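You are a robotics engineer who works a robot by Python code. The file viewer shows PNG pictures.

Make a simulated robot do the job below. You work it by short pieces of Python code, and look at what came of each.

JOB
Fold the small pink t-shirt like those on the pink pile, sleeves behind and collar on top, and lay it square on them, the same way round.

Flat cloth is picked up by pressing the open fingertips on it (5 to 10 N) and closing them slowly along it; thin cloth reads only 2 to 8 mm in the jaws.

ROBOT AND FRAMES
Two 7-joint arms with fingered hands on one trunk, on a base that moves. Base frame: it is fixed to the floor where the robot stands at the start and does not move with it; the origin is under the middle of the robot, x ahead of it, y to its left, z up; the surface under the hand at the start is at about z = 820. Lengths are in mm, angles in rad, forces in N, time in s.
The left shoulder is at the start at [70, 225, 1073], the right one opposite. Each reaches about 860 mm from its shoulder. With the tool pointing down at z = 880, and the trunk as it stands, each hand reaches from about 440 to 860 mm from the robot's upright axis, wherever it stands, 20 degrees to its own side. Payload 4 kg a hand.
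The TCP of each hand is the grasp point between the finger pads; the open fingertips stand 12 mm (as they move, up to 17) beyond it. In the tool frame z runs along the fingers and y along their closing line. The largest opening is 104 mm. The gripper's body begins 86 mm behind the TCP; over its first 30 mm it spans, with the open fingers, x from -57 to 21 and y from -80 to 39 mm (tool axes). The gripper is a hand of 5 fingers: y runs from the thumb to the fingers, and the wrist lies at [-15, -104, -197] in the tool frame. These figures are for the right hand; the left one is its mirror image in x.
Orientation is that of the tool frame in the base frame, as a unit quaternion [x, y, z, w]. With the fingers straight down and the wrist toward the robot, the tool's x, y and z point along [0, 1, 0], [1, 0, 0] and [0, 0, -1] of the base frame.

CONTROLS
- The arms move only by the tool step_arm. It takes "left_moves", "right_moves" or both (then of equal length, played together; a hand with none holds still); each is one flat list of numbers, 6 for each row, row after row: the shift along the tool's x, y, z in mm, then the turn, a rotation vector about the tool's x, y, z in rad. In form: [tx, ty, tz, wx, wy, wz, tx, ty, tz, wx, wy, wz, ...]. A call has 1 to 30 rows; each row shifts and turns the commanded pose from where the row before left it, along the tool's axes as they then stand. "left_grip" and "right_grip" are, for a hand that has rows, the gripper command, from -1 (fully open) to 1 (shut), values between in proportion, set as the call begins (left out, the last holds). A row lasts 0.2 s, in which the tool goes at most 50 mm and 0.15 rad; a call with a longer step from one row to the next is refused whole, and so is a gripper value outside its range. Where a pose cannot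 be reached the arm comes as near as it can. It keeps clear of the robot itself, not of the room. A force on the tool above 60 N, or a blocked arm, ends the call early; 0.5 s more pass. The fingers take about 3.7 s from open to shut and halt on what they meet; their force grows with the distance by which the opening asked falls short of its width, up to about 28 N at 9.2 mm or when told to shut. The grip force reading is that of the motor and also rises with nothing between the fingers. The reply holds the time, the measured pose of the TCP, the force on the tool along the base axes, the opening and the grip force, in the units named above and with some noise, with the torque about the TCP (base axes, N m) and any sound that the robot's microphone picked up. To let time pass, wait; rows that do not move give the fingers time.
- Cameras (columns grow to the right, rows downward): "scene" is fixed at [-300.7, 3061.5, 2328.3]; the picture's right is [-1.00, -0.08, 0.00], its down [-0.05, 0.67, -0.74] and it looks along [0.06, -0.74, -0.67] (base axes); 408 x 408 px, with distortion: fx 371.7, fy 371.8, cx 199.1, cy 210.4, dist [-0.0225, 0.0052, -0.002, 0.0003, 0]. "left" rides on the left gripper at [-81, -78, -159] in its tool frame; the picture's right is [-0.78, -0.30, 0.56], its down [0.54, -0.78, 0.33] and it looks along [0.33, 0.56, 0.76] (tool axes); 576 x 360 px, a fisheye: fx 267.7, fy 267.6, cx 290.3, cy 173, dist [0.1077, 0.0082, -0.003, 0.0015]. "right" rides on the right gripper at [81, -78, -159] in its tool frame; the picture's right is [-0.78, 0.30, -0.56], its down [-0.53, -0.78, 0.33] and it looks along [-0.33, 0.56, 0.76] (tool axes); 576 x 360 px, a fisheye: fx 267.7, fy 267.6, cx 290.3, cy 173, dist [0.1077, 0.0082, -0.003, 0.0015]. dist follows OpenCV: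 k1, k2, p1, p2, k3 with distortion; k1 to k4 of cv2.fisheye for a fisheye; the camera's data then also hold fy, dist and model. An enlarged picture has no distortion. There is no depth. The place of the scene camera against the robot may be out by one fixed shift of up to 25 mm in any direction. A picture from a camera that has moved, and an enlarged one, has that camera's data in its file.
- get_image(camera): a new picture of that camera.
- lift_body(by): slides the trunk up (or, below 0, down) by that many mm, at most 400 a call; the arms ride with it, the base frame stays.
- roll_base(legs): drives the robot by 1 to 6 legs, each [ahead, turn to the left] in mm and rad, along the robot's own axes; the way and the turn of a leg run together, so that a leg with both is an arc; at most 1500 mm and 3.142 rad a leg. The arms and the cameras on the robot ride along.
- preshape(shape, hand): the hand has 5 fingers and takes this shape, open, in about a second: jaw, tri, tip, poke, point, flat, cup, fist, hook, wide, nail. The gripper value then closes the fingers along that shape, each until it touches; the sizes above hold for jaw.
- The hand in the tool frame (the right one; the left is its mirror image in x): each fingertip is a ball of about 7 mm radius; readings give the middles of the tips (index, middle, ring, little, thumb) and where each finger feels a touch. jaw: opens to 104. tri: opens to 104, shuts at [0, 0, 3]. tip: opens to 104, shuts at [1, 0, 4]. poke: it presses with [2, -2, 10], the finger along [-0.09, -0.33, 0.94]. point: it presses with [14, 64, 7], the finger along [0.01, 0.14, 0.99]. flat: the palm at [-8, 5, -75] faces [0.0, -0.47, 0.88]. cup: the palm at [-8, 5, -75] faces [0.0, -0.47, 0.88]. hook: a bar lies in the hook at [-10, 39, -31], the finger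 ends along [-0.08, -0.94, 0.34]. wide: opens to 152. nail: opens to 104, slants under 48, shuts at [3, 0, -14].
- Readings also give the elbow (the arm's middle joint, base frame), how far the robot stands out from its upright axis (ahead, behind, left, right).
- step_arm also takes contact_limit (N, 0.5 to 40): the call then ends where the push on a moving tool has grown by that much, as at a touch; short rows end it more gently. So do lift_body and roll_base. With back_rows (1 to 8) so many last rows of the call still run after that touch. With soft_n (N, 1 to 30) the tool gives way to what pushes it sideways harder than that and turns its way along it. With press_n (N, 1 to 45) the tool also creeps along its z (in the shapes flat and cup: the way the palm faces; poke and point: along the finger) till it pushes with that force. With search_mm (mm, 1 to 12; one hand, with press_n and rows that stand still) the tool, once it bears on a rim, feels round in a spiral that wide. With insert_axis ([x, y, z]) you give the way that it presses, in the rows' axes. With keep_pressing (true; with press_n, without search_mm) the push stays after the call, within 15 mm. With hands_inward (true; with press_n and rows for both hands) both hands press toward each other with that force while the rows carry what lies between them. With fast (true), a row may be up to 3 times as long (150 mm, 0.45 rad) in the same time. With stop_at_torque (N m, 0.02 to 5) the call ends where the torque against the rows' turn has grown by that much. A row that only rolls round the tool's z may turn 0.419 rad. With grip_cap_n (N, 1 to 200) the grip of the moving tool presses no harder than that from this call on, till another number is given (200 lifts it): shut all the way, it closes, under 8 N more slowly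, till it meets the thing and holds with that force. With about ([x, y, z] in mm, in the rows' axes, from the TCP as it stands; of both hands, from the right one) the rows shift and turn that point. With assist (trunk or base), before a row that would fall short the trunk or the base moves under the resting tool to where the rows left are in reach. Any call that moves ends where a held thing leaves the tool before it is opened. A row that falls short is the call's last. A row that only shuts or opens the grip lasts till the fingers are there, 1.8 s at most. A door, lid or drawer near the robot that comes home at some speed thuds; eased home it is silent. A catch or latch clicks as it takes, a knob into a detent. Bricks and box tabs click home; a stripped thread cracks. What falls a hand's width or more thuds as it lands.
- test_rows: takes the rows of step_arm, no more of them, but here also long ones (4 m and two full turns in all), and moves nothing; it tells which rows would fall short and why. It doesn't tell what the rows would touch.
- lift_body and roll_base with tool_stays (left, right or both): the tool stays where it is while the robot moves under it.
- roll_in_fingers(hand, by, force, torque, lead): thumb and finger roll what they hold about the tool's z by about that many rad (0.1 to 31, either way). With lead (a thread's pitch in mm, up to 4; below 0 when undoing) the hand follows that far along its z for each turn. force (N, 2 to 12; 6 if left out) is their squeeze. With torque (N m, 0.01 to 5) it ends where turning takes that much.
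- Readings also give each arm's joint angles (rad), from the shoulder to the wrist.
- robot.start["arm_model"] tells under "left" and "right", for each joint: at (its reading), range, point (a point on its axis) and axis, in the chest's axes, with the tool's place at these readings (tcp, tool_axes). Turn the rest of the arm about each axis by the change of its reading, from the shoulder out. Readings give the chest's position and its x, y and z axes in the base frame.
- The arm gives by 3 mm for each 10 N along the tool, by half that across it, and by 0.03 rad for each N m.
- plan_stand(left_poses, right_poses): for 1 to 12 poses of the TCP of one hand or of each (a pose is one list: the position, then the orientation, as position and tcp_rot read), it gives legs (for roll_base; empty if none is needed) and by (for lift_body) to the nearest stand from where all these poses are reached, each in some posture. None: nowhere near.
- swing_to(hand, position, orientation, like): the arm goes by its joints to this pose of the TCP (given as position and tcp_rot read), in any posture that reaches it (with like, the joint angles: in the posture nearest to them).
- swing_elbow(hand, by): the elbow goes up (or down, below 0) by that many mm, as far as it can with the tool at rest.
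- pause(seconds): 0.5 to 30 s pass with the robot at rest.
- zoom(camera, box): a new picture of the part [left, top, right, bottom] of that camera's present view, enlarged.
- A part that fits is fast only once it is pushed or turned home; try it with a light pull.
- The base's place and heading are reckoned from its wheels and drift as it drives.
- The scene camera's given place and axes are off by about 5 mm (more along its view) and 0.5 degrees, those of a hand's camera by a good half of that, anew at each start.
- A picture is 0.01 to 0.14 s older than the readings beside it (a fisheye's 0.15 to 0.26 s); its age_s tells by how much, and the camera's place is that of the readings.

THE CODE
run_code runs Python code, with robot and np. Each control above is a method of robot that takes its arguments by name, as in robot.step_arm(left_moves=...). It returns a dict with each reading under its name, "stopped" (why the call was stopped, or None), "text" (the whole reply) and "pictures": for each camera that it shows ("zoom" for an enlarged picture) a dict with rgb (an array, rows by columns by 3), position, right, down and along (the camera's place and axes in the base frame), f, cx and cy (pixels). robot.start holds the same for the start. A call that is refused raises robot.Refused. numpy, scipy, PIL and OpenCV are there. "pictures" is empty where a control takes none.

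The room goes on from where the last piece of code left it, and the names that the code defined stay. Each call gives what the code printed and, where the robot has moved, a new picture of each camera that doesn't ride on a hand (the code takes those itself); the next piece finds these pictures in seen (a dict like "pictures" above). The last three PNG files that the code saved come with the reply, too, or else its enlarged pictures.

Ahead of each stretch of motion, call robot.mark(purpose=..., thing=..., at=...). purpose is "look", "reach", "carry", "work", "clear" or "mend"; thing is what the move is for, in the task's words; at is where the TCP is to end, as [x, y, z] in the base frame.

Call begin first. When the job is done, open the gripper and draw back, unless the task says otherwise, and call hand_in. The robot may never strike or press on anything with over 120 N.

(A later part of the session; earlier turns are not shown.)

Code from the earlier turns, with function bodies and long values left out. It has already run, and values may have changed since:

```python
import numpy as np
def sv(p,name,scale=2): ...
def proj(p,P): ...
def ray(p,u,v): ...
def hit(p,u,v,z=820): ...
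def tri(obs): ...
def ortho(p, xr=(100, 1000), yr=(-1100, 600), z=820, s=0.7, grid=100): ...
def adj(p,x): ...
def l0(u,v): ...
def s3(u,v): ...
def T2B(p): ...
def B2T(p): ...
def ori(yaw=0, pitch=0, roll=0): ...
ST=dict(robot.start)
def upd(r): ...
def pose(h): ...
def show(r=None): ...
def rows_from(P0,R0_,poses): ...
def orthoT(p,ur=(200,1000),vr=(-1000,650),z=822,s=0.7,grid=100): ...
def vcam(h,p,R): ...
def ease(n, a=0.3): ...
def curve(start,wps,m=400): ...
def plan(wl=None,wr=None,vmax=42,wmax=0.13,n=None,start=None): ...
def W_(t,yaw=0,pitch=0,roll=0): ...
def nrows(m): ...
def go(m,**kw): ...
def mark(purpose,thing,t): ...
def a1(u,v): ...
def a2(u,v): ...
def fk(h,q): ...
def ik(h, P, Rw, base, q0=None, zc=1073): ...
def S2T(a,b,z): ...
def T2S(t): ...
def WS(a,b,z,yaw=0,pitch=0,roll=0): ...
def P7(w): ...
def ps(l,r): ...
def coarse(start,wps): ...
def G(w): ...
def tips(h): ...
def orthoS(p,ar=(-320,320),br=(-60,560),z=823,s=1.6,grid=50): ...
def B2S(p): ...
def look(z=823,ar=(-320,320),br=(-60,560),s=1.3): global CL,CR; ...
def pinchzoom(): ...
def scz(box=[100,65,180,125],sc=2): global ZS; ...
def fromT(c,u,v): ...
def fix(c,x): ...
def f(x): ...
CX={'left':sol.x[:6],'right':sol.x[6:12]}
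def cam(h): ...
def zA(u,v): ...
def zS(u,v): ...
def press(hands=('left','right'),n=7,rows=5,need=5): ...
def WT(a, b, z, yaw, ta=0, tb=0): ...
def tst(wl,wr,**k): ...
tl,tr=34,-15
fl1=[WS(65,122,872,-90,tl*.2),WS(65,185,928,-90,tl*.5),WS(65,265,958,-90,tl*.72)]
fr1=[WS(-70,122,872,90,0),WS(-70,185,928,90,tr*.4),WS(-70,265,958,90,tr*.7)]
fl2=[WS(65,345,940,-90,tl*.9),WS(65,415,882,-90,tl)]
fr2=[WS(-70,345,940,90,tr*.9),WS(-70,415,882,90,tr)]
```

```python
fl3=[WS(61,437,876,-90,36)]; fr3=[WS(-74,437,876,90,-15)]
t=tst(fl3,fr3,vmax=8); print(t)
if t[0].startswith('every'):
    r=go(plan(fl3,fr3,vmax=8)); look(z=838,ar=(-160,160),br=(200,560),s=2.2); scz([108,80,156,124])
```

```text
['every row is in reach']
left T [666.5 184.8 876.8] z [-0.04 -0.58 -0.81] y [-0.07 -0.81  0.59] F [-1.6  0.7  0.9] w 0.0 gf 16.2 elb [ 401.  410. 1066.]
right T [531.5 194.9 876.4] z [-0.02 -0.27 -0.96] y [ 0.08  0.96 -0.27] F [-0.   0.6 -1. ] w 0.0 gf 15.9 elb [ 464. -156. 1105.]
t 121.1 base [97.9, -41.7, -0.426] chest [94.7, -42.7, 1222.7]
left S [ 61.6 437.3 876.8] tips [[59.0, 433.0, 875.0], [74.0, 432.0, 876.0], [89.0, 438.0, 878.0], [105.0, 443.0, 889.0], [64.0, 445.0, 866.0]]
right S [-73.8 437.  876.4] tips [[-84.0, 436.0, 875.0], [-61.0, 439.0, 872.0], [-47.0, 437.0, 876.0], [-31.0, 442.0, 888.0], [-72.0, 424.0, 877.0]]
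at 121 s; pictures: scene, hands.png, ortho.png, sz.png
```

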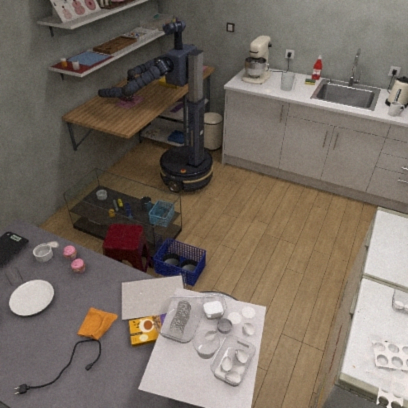

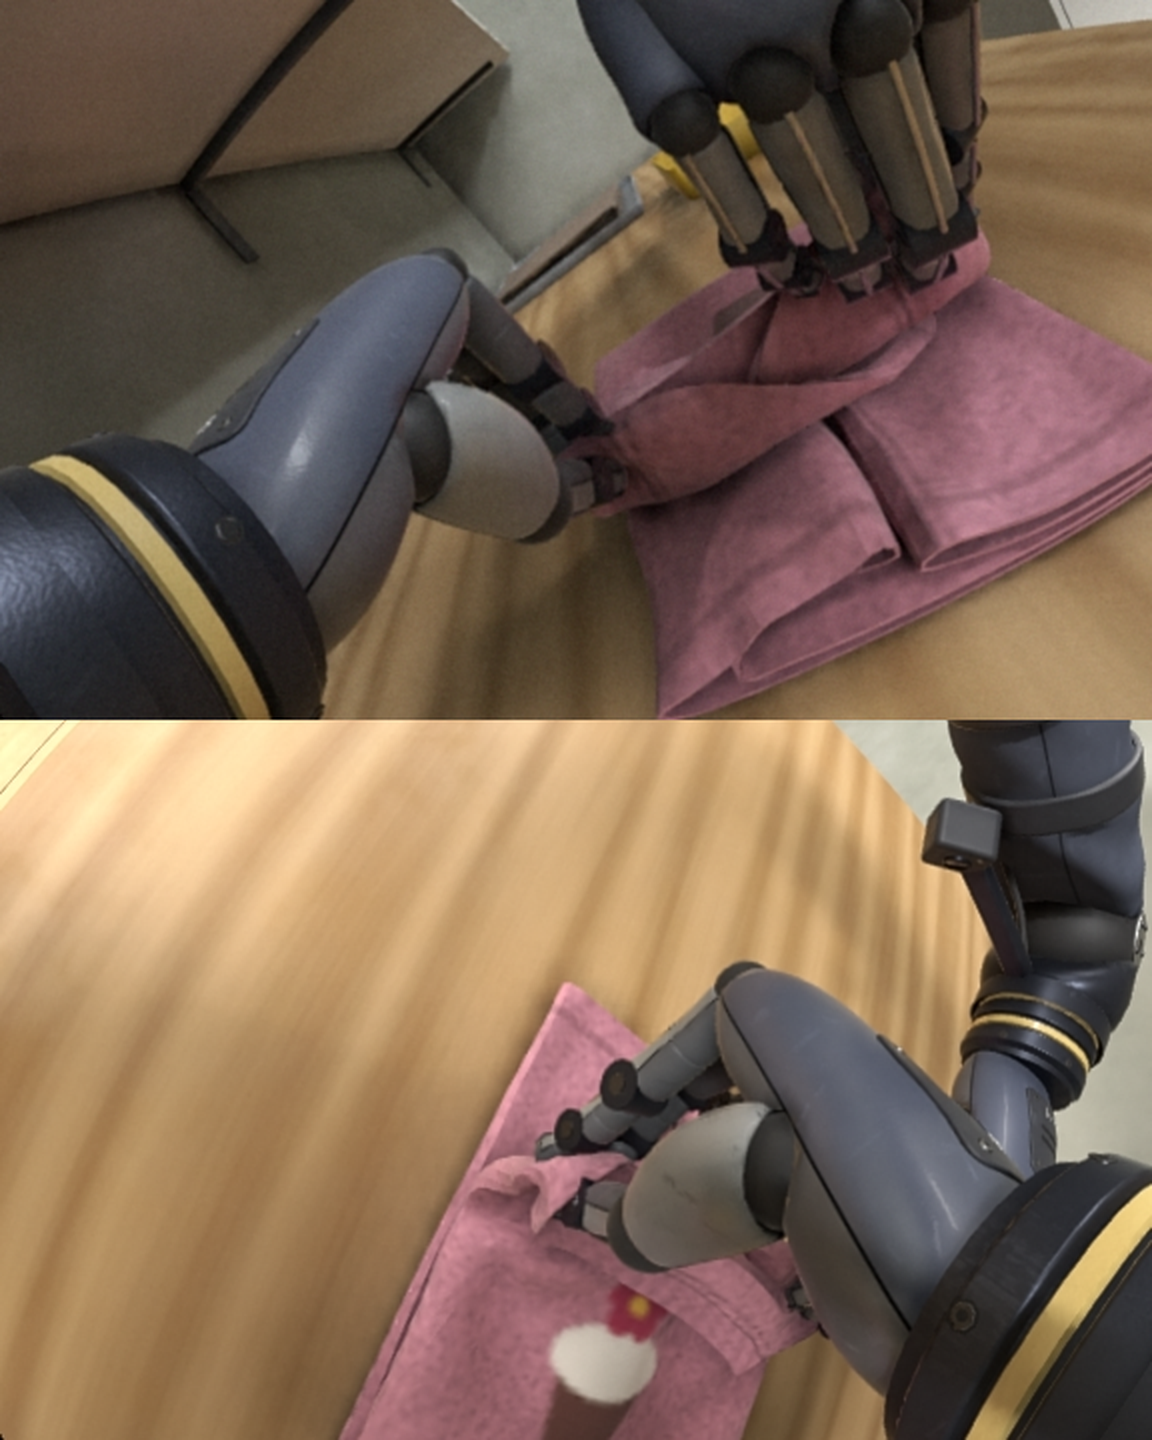

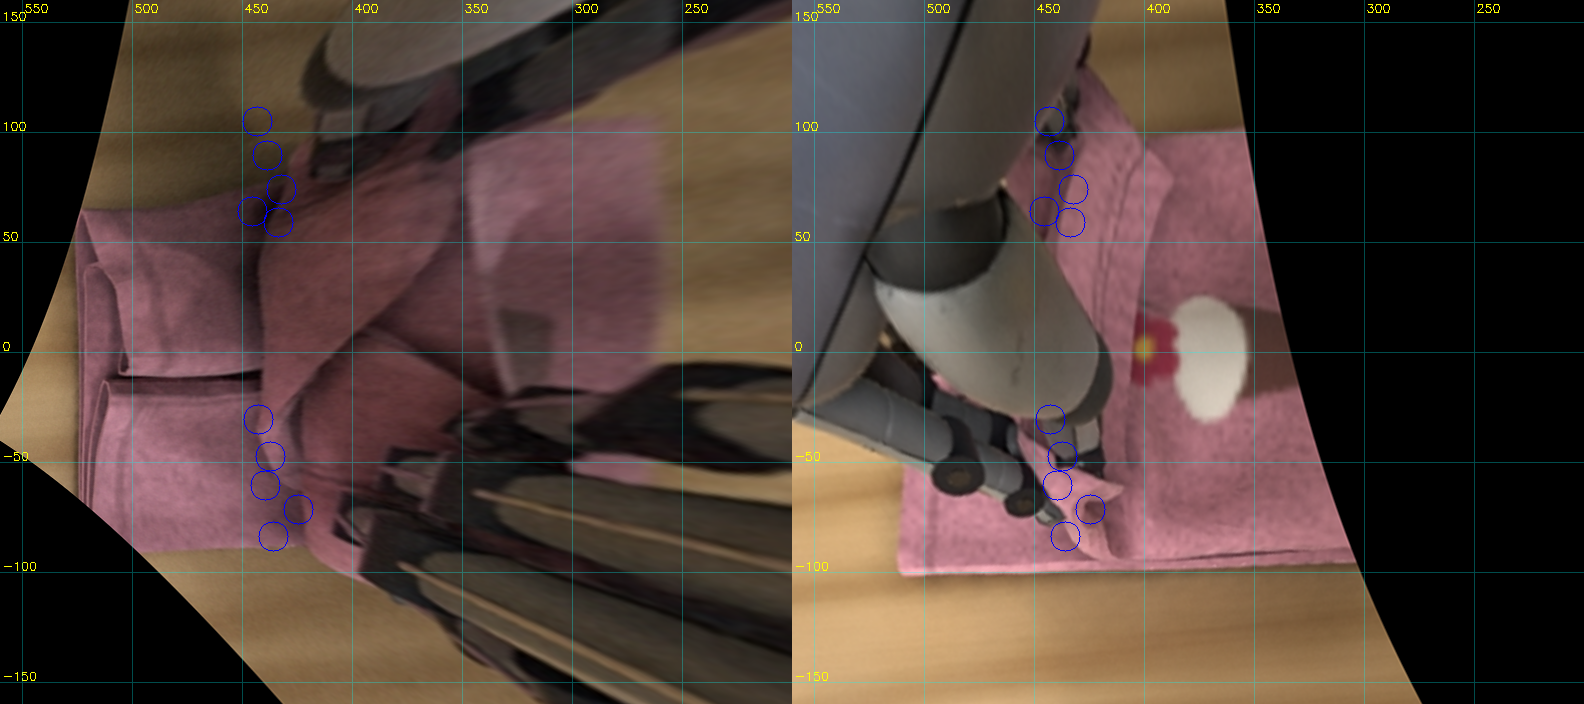

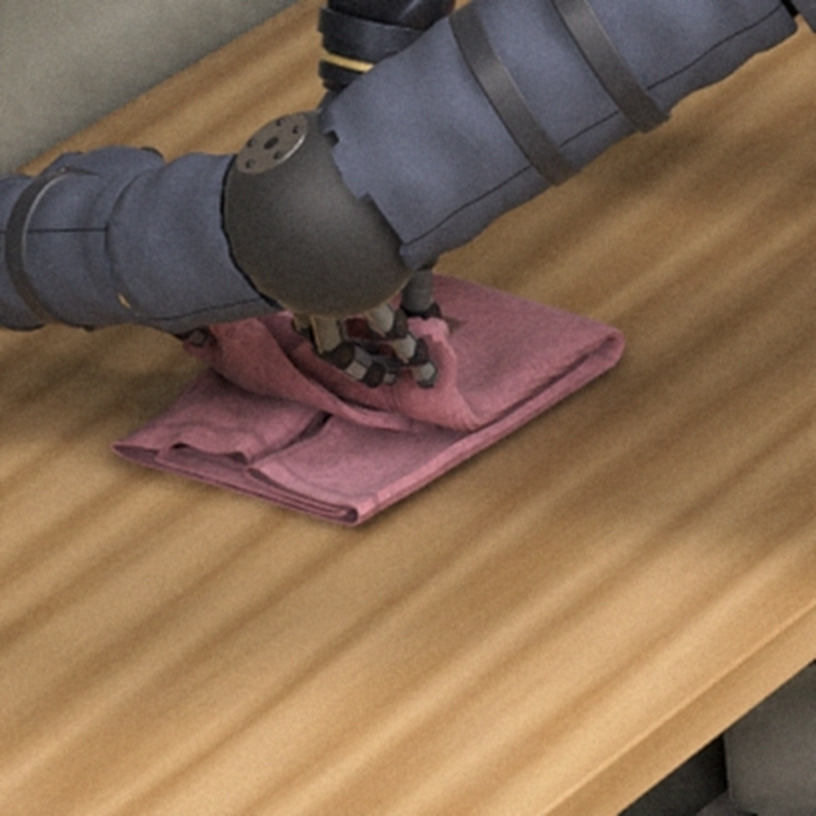

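```python
fl3=[WS(61,436,905,-90,36),WS(61,449,900,-90,36),WS(61,453,877,-90,36)]; fr3=[WS(-74,436,905,90,-15),WS(-74,449,900,90,-14),WS(-74,453,877,90,-13)]
t=tst(fl3,fr3,vmax=12); print(t)
if t[0].startswith('every'):
    r=go(plan(fl3,fr3,vmax=12)); look(z=838,ar=(-160,160),br=(200,560),s=2.2); scz([108,80,156,124])
```

```text
['every row is in reach']
left T [666.8 200.4 876.3] z [-0.05 -0.58 -0.81] y [-0.06 -0.81  0.59] F [-1.4  1.7  2.4] w 0.0 gf 16.2 elb [ 401.  412. 1069.]
right T [532.8 210.6 876.5] z [-0.01 -0.22 -0.98] y [ 0.07  0.97 -0.22] F [-0.2  0.6 -1. ] w 0.0 gf 16.4 elb [ 460. -149. 1100.]
t 123.3 base [97.9, -41.7, -0.426] chest [94.7, -42.9, 1222.1]
left S [ 60.7 452.9 876.3] tips [[58.0, 449.0, 875.0], [73.0, 448.0, 875.0], [88.0, 454.0, 877.0], [104.0, 459.0, 888.0], [63.0, 461.0, 866.0]]
right S [-73.6 452.8 876.5] tips [[-84.0, 451.0, 875.0], [-61.0, 455.0, 872.0], [-47.0, 453.0, 876.0], [-31.0, 458.0, 888.0], [-71.0, 440.0, 877.0]]
at 125 s; pictures: scene, hands.png, ortho.png, sz.png
```

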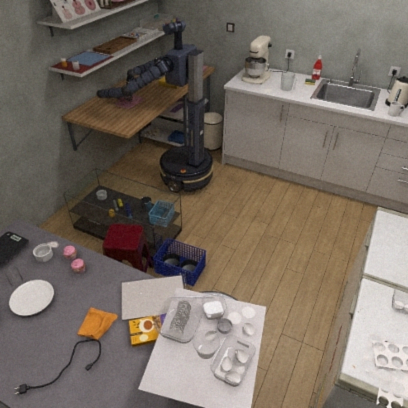

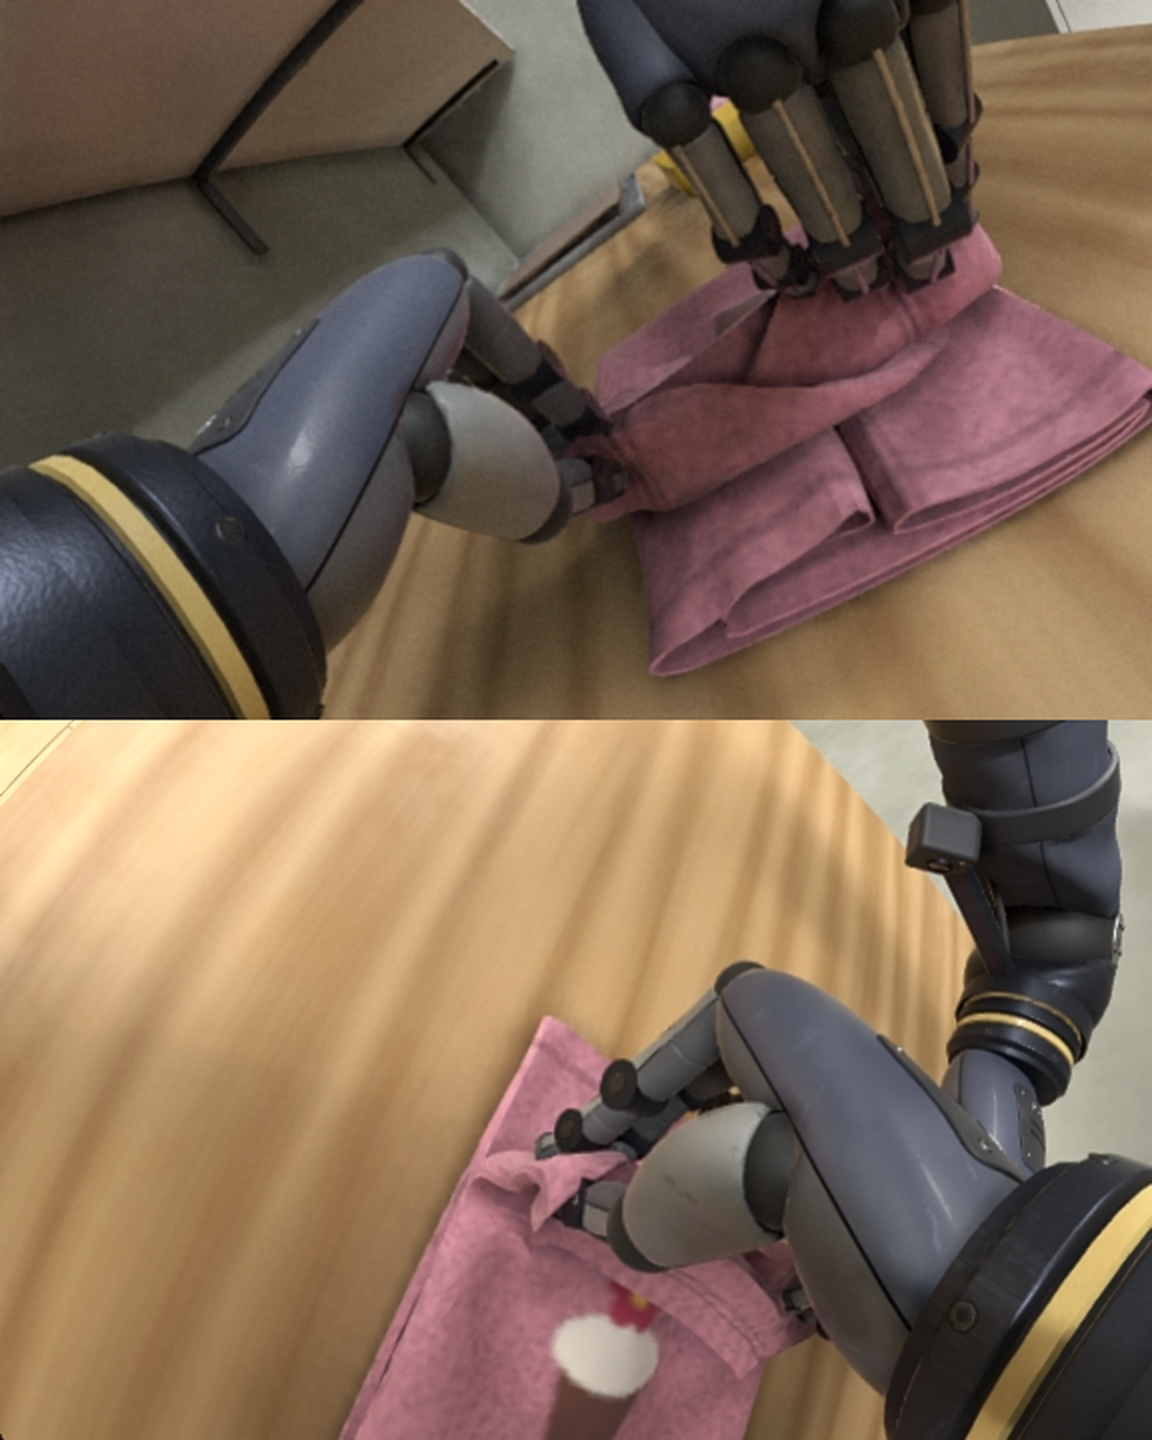

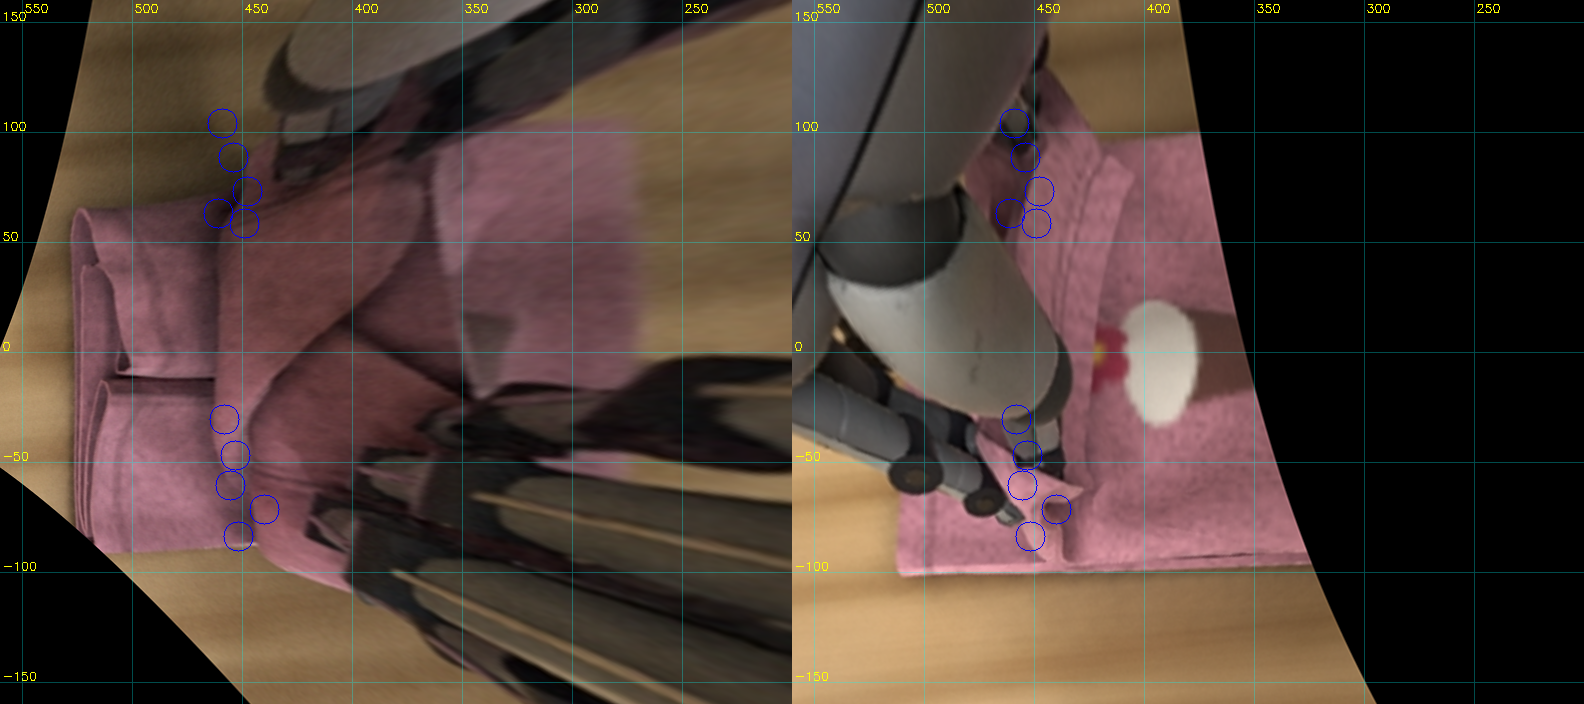

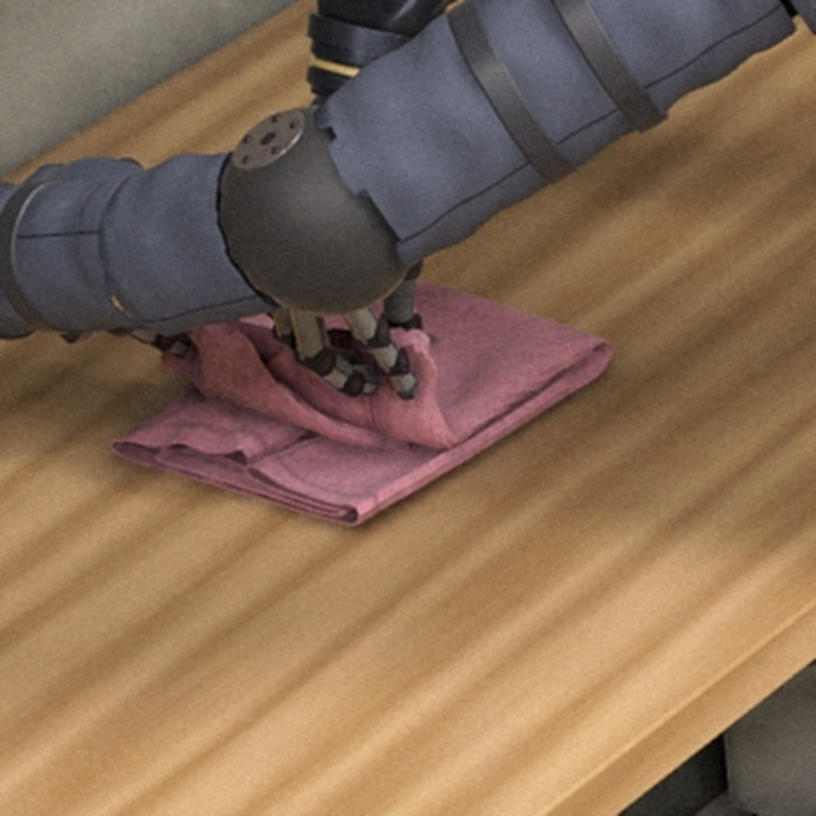

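```python
mark("clear","shoulders of the small pink t-shirt",S2T(61,462,880))
fl4=[WS(60,462,880,-90,8)]; fr4=[WS(-72,462,880,90,0)]
r=go(plan(fl4,fr4,n=8),left_grip=G(52),right_grip=G(52)); look(z=845,ar=(-160,160),br=(240,600),s=2.2); scz([108,80,156,124])
```

```text
left T [666.6 209.2 880.1] z [-0.01 -0.14 -0.99] y [-0.07 -0.99  0.14] F [-0.8  0.   0.4] w 52.1 gf 0.2 elb [ 402.  439. 1114.]
right T [535.3 219.6 880.4] z [-0.  0. -1.] y [0.08 1.   0.  ] F [-0.1  0.1  0.2] w 51.8 gf 0.0 elb [ 463. -186. 1087.]
t 127.5 base [97.9, -41.7, -0.426] chest [94.6, -43.1, 1222.5]
left S [ 59.8 461.6 880.1] tips [[53.0, 428.0, 881.0], [71.0, 429.0, 881.0], [87.0, 429.0, 884.0], [102.0, 429.0, 896.0], [60.0, 495.0, 873.0]]
right S [-71.9 462.  880.4] tips [[-78.0, 495.0, 876.0], [-61.0, 496.0, 876.0], [-43.0, 495.0, 881.0], [-29.0, 497.0, 893.0], [-72.0, 427.0, 877.0]]
at 129 s; pictures: scene, hands.png, ortho.png, sz.png
```

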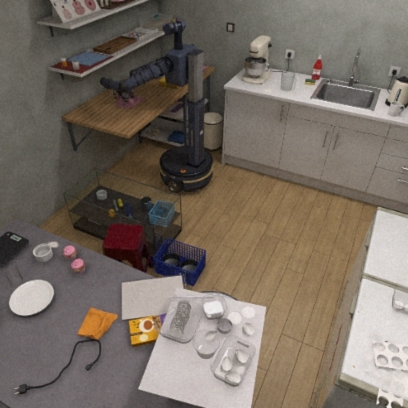

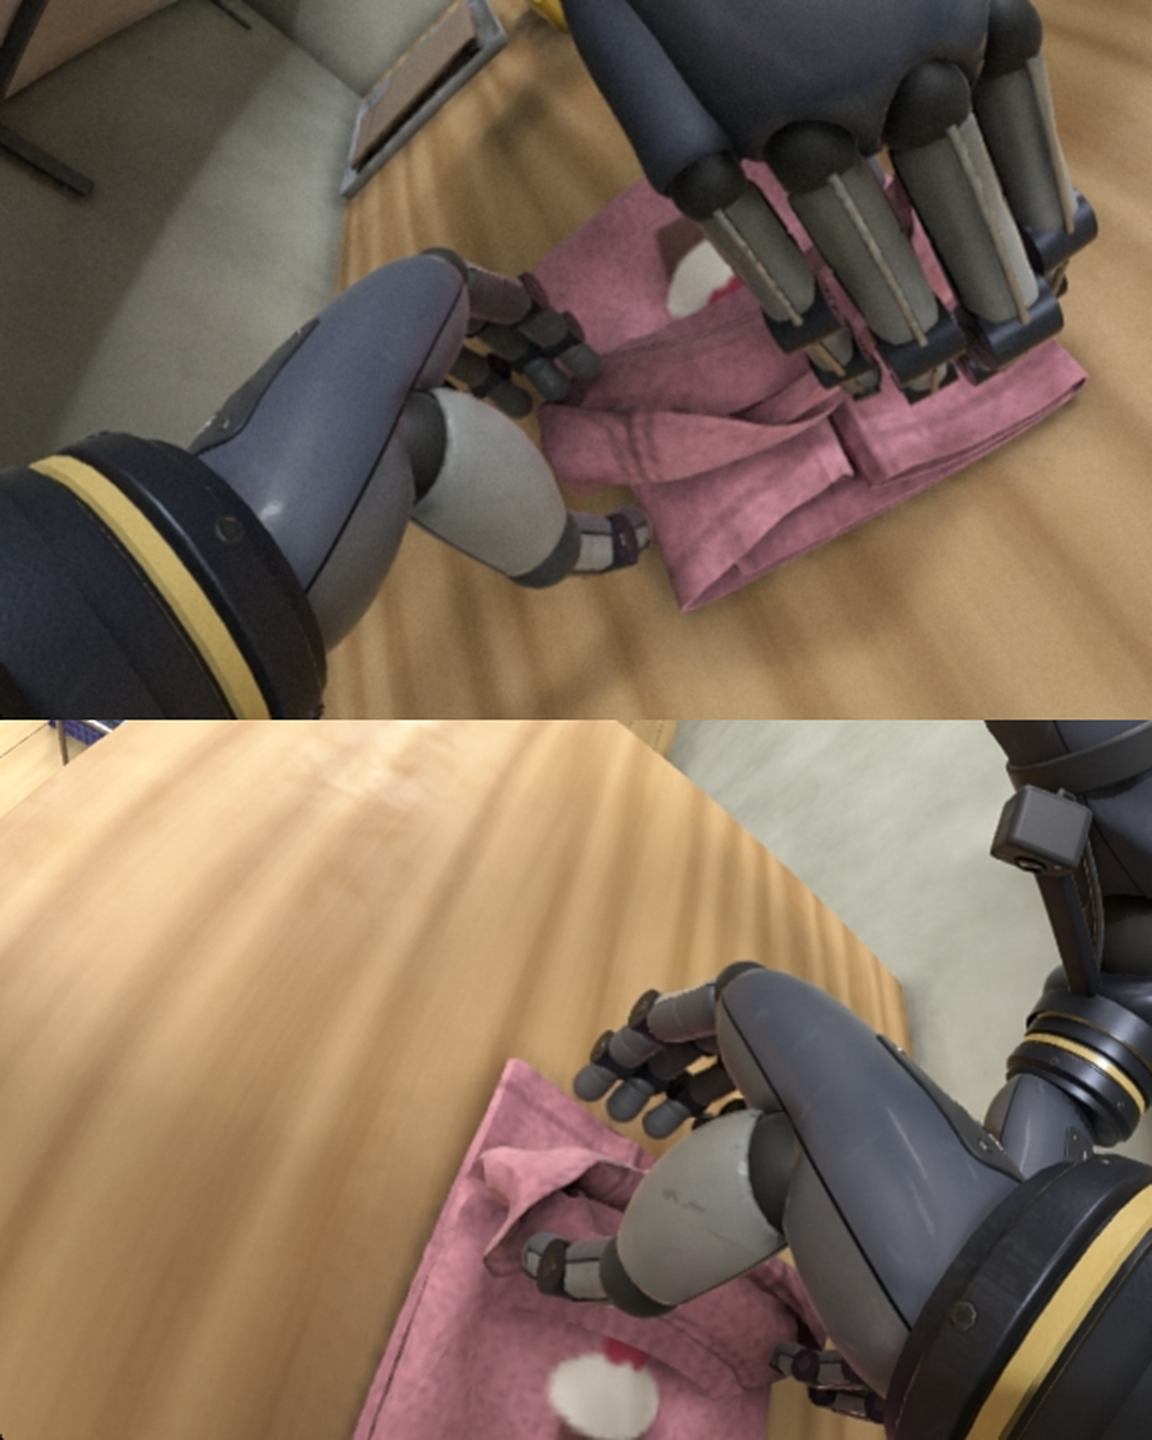

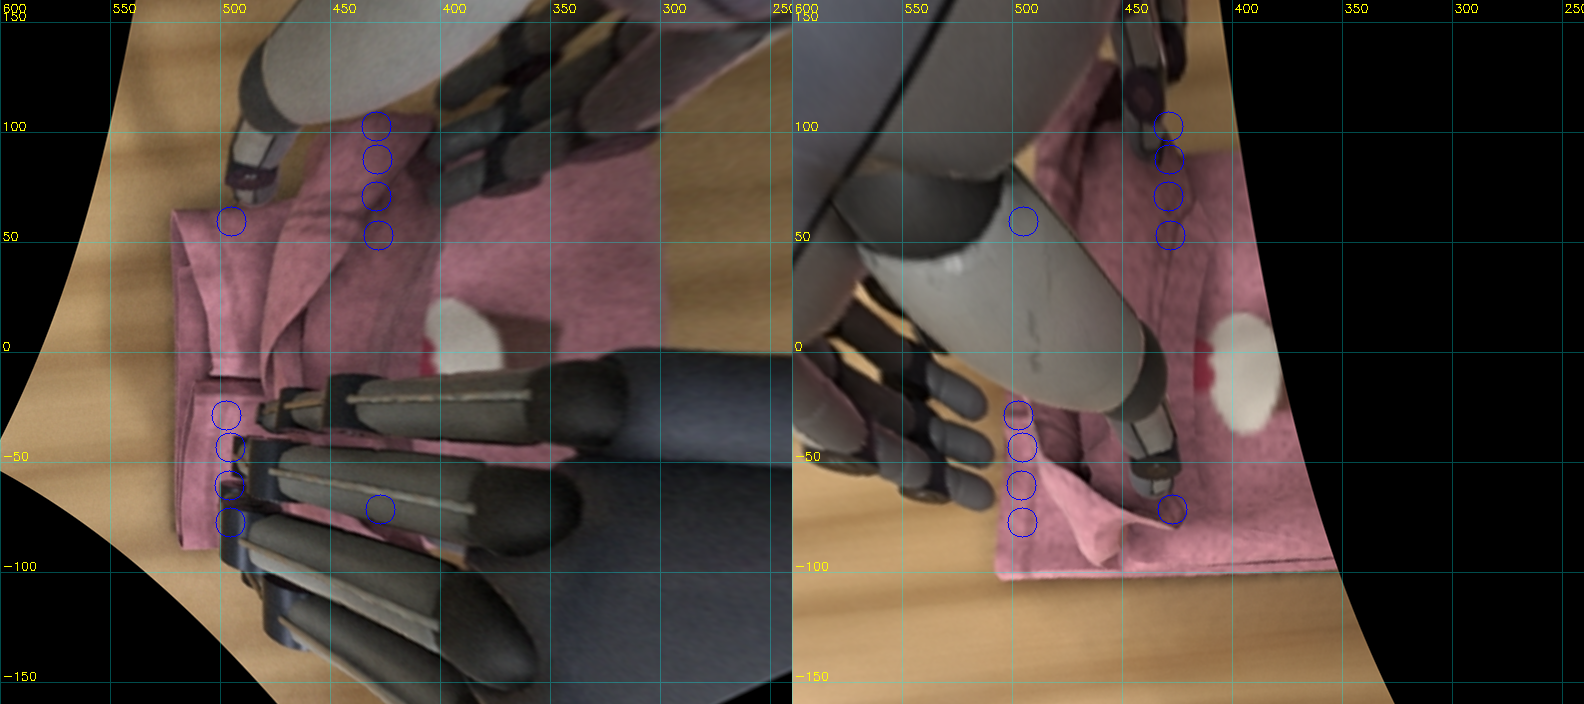

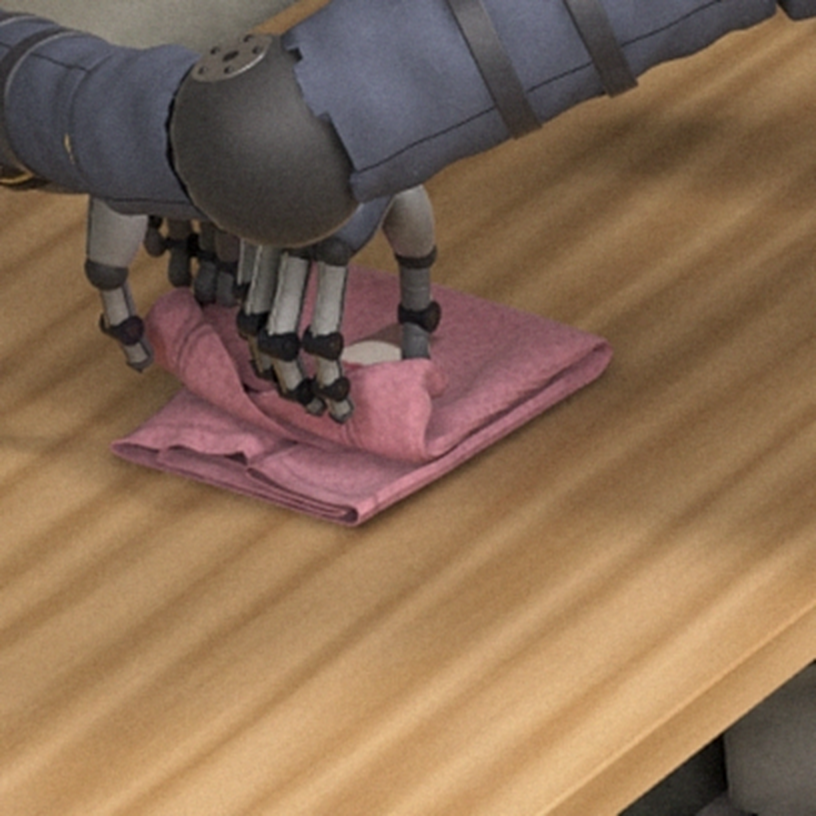

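```python
ZA=fix(robot.zoom(camera="left", box=[255,85,435,265])['pictures']['zoom'],CX['left']); sv(ZA,'za.png',2)
ZB=fix(robot.zoom(camera="right", box=[220,180,420,360])['pictures']['zoom'],CX['right']); sv(ZB,'zb.png',2)
```

```text
at 130 s; pictures: za.png, zb.png
```

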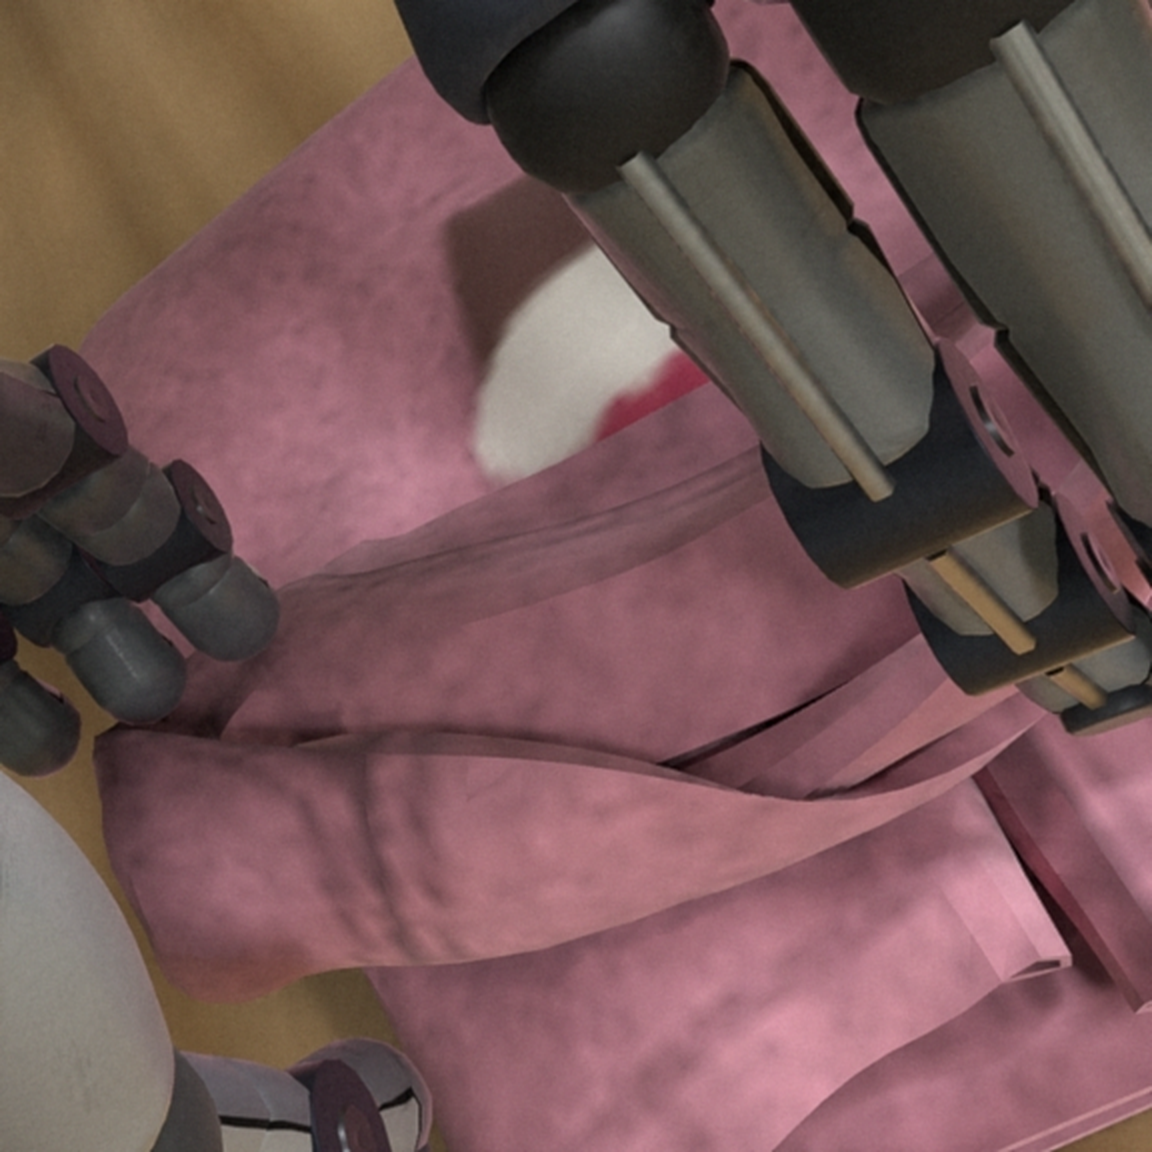

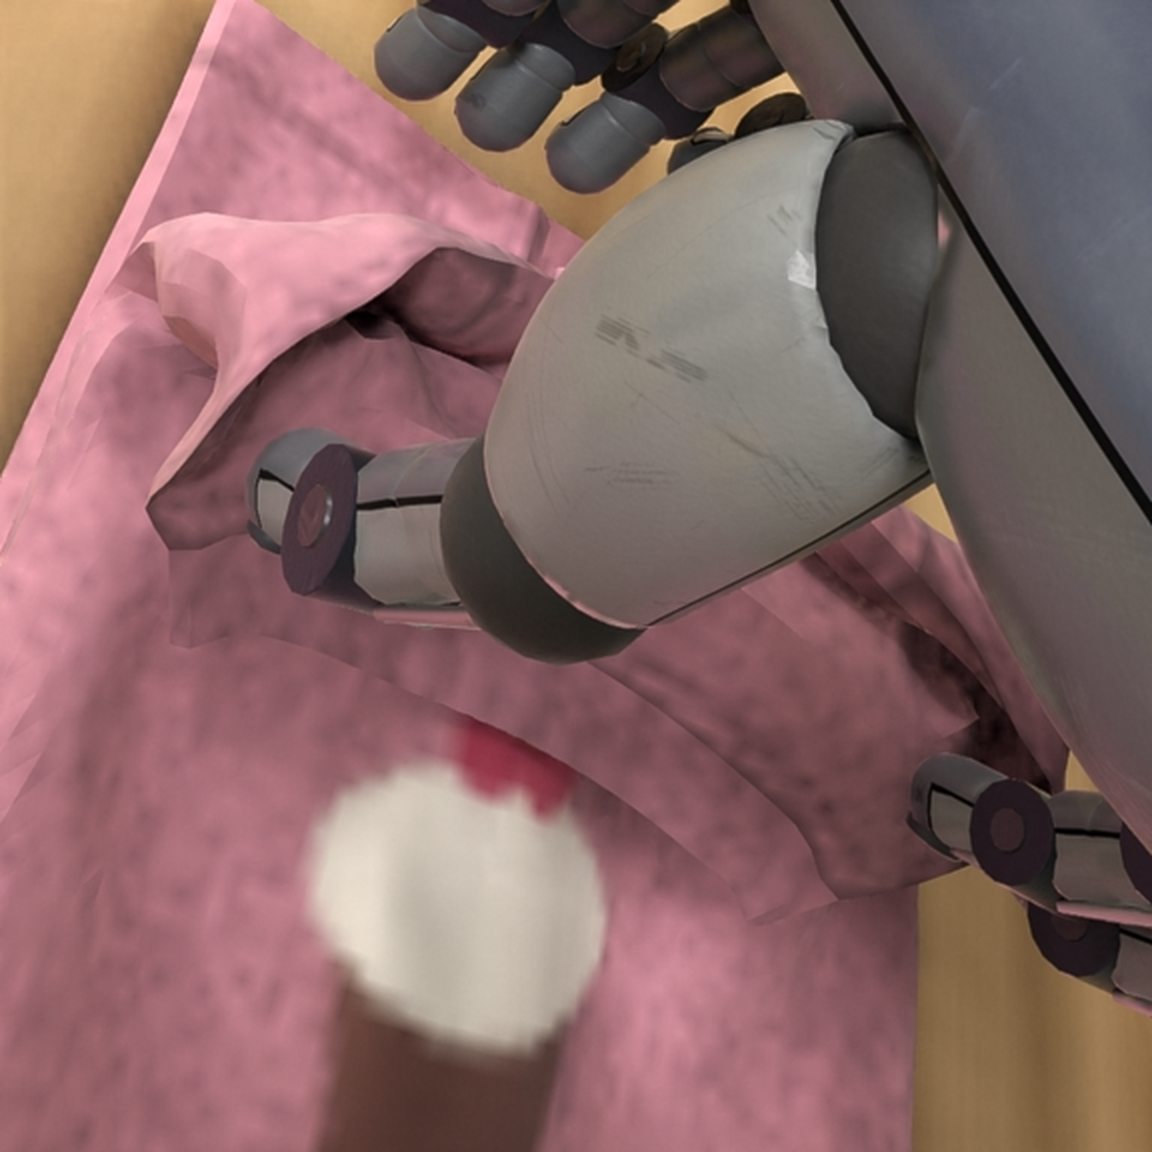

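```python
def zB(u,v): return (ZB,u/2-.25,v/2-.25)
for k,(a,b) in {'white far end':((478,450),(606,925)),'pot/white far':((482,375),(570,1020)),'collar tip far':((362,541),(752,918)),'collar notch':((315,575),(838,897)),'red/white':((600,425),(570,805))}.items():
    X,e=tri([zA(*a),zB(*b)]); print(k,B2S(X).round(1),np.round(e,1))
for k,(u,v) in {'near collar tip':(172,643),'near shoulder':(148,510),'near ridge':(200,215)}.items():
    print(k,[B2S(hit(*zB(u,v),z_)).round().tolist() for z_ in(840,850,860,870)])
print('far shoulder',[B2S(hit(*zA(97,737),z_)).round().tolist() for z_ in(850,860,870)])
# scene rays
ref=hit(*zB(232,0),830); print(B2S(ref).round())
off=proj(ZS,WS(-96,519,824)[0])*2+.5-np.array([357,523]); print(off)
for k,(s,o) in {'near shoulder':((443,380),zB(148,510)),'near ridge':((425,362),zB(200,215)),'far shoulder':((190,295),zA(97,737))}.items():
    X,e=tri([zS(*(np.array(s)+off)),o]); print(k,B2S(X).round(1),np.round(e,1))
```

```text
white far end [ 22.5 397.3 843.6] [2. 2.]
pot/white far [ 17.1 384.1 844.6] [1.2 1.2]
collar tip far [ 44.2 406.1 851.7] [1. 1.]
collar notch [ 51.2 413.4 860.8] [0.5 0.5]
red/white [  4.4 410.6 849.4] [0.6 0.6]
near collar tip [[-66.0, 410.0, 840.0], [-70.0, 409.0, 850.0], [-74.0, 408.0, 860.0], [-79.0, 406.0, 870.0]]
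near shoulder [[-77.0, 425.0, 840.0], [-81.0, 423.0, 850.0], [-84.0, 421.0, 860.0], [-88.0, 419.0, 870.0]]
near ridge [[-88.0, 470.0, 840.0], [-91.0, 465.0, 850.0], [-94.0, 461.0, 860.0], [-98.0, 457.0, 870.0]]
far shoulder [[102.0, 407.0, 850.0], [96.0, 416.0, 860.0], [89.0, 425.0, 870.0]]
[-96. 515. 830.]
[-5.62587347  9.32945329]
near shoulder [-82.5 422.5 859.6] [2.2 2.2]
near ridge [-99.8 452.4 885.2] [2.9 3. ]
far shoulder [ 88.3 426.3 869.6] [1.2 1.2]
at 130 s; pictures: none, as the robot has not moved
```

```python
A_l=[WS(60,436,890,-90,-8),WS(60,428,871,-90,-15)]; A_r=[WS(-74,436,890,90,14),WS(-76,428,873,90,20)]
C_l=[WS(60,470,871,-90,-15),WS(60,520,873,-90,-15),WS(60,580,872,-90,-15)]; C_r=[WS(-76,470,873,90,20),WS(-76,520,874,90,20),WS(-76,580,873,90,20)]
t=[l for l in robot.test_rows(left_moves=coarse(pose('left'),A_l+C_l),right_moves=coarse(pose('right'),A_r+C_r))['text'].split('\n') if 'fingertips' not in l]; print(t)
if t[0].startswith('every'):
    mark("work","smooth the collar end down",S2T(60,580,872))
    r=go(plan(A_l,A_r,vmax=16),left_grip=G(68),right_grip=G(68))
    for h in('left','right'): print(h,[B2S(t).round().tolist() for t in tips(h)])
    r=go(plan(C_l,C_r,vmax=15)); look(z=842,ar=(-160,160),br=(240,600),s=2.2); scz([108,80,156,124])
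```

```text
['every row is in reach']
left T [665.3 175.9 871.5] z [ 0.02  0.26 -0.97] y [-0.07 -0.96 -0.26] F [-0.6  0.1  2.9] w 66.5 gf 0.1 elb [ 439.  409. 1139.]
right T [528.2 186.1 872.7] z [ 0.03  0.34 -0.94] y [0.07 0.94 0.34] F [ 1.5  0.2 -0.9] w 68.2 gf 0.2 elb [ 435. -276. 1037.]
t 131.5 base [97.9, -41.7, -0.426] chest [94.6, -42.7, 1223.0]
left [[55.0, 391.0, 857.0], [72.0, 390.0, 857.0], [90.0, 388.0, 860.0], [103.0, 385.0, 873.0], [61.0, 469.0, 879.0]]
right [[-82.0, 468.0, 883.0], [-66.0, 468.0, 883.0], [-48.0, 467.0, 887.0], [-34.0, 464.0, 900.0], [-76.0, 389.0, 856.0]]
left T [675.3 327.3 870.9] z [ 0.02  0.25 -0.97] y [-0.07 -0.96 -0.26] F [-0.4 -2.3  0.5] w 66.8 gf 0.0 elb [ 399.  457. 1147.]
right T [540.4 337.5 872.2] z [ 0.02  0.34 -0.94] y [0.08 0.94 0.34] F [ 0.1 -0.4 -1. ] w 68.2 gf 0.1 elb [ 445. -116. 1090.]
t 135.4 base [97.9, -41.7, -0.426] chest [94.7, -42.9, 1222.3]
left S [ 59.5 580.1 870.9] tips [[54.0, 542.0, 856.0], [70.0, 541.0, 857.0], [88.0, 539.0, 859.0], [101.0, 537.0, 872.0], [59.0, 621.0, 878.0]]
right S [-75.8 579.9 872.2] tips [[-81.0, 620.0, 883.0], [-65.0, 620.0, 882.0], [-47.0, 619.0, 886.0], [-33.0, 616.0, 899.0], [-76.0, 541.0, 855.0]]
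at 135 s; pictures: scene, hands.png, ortho.png, sz.png
```

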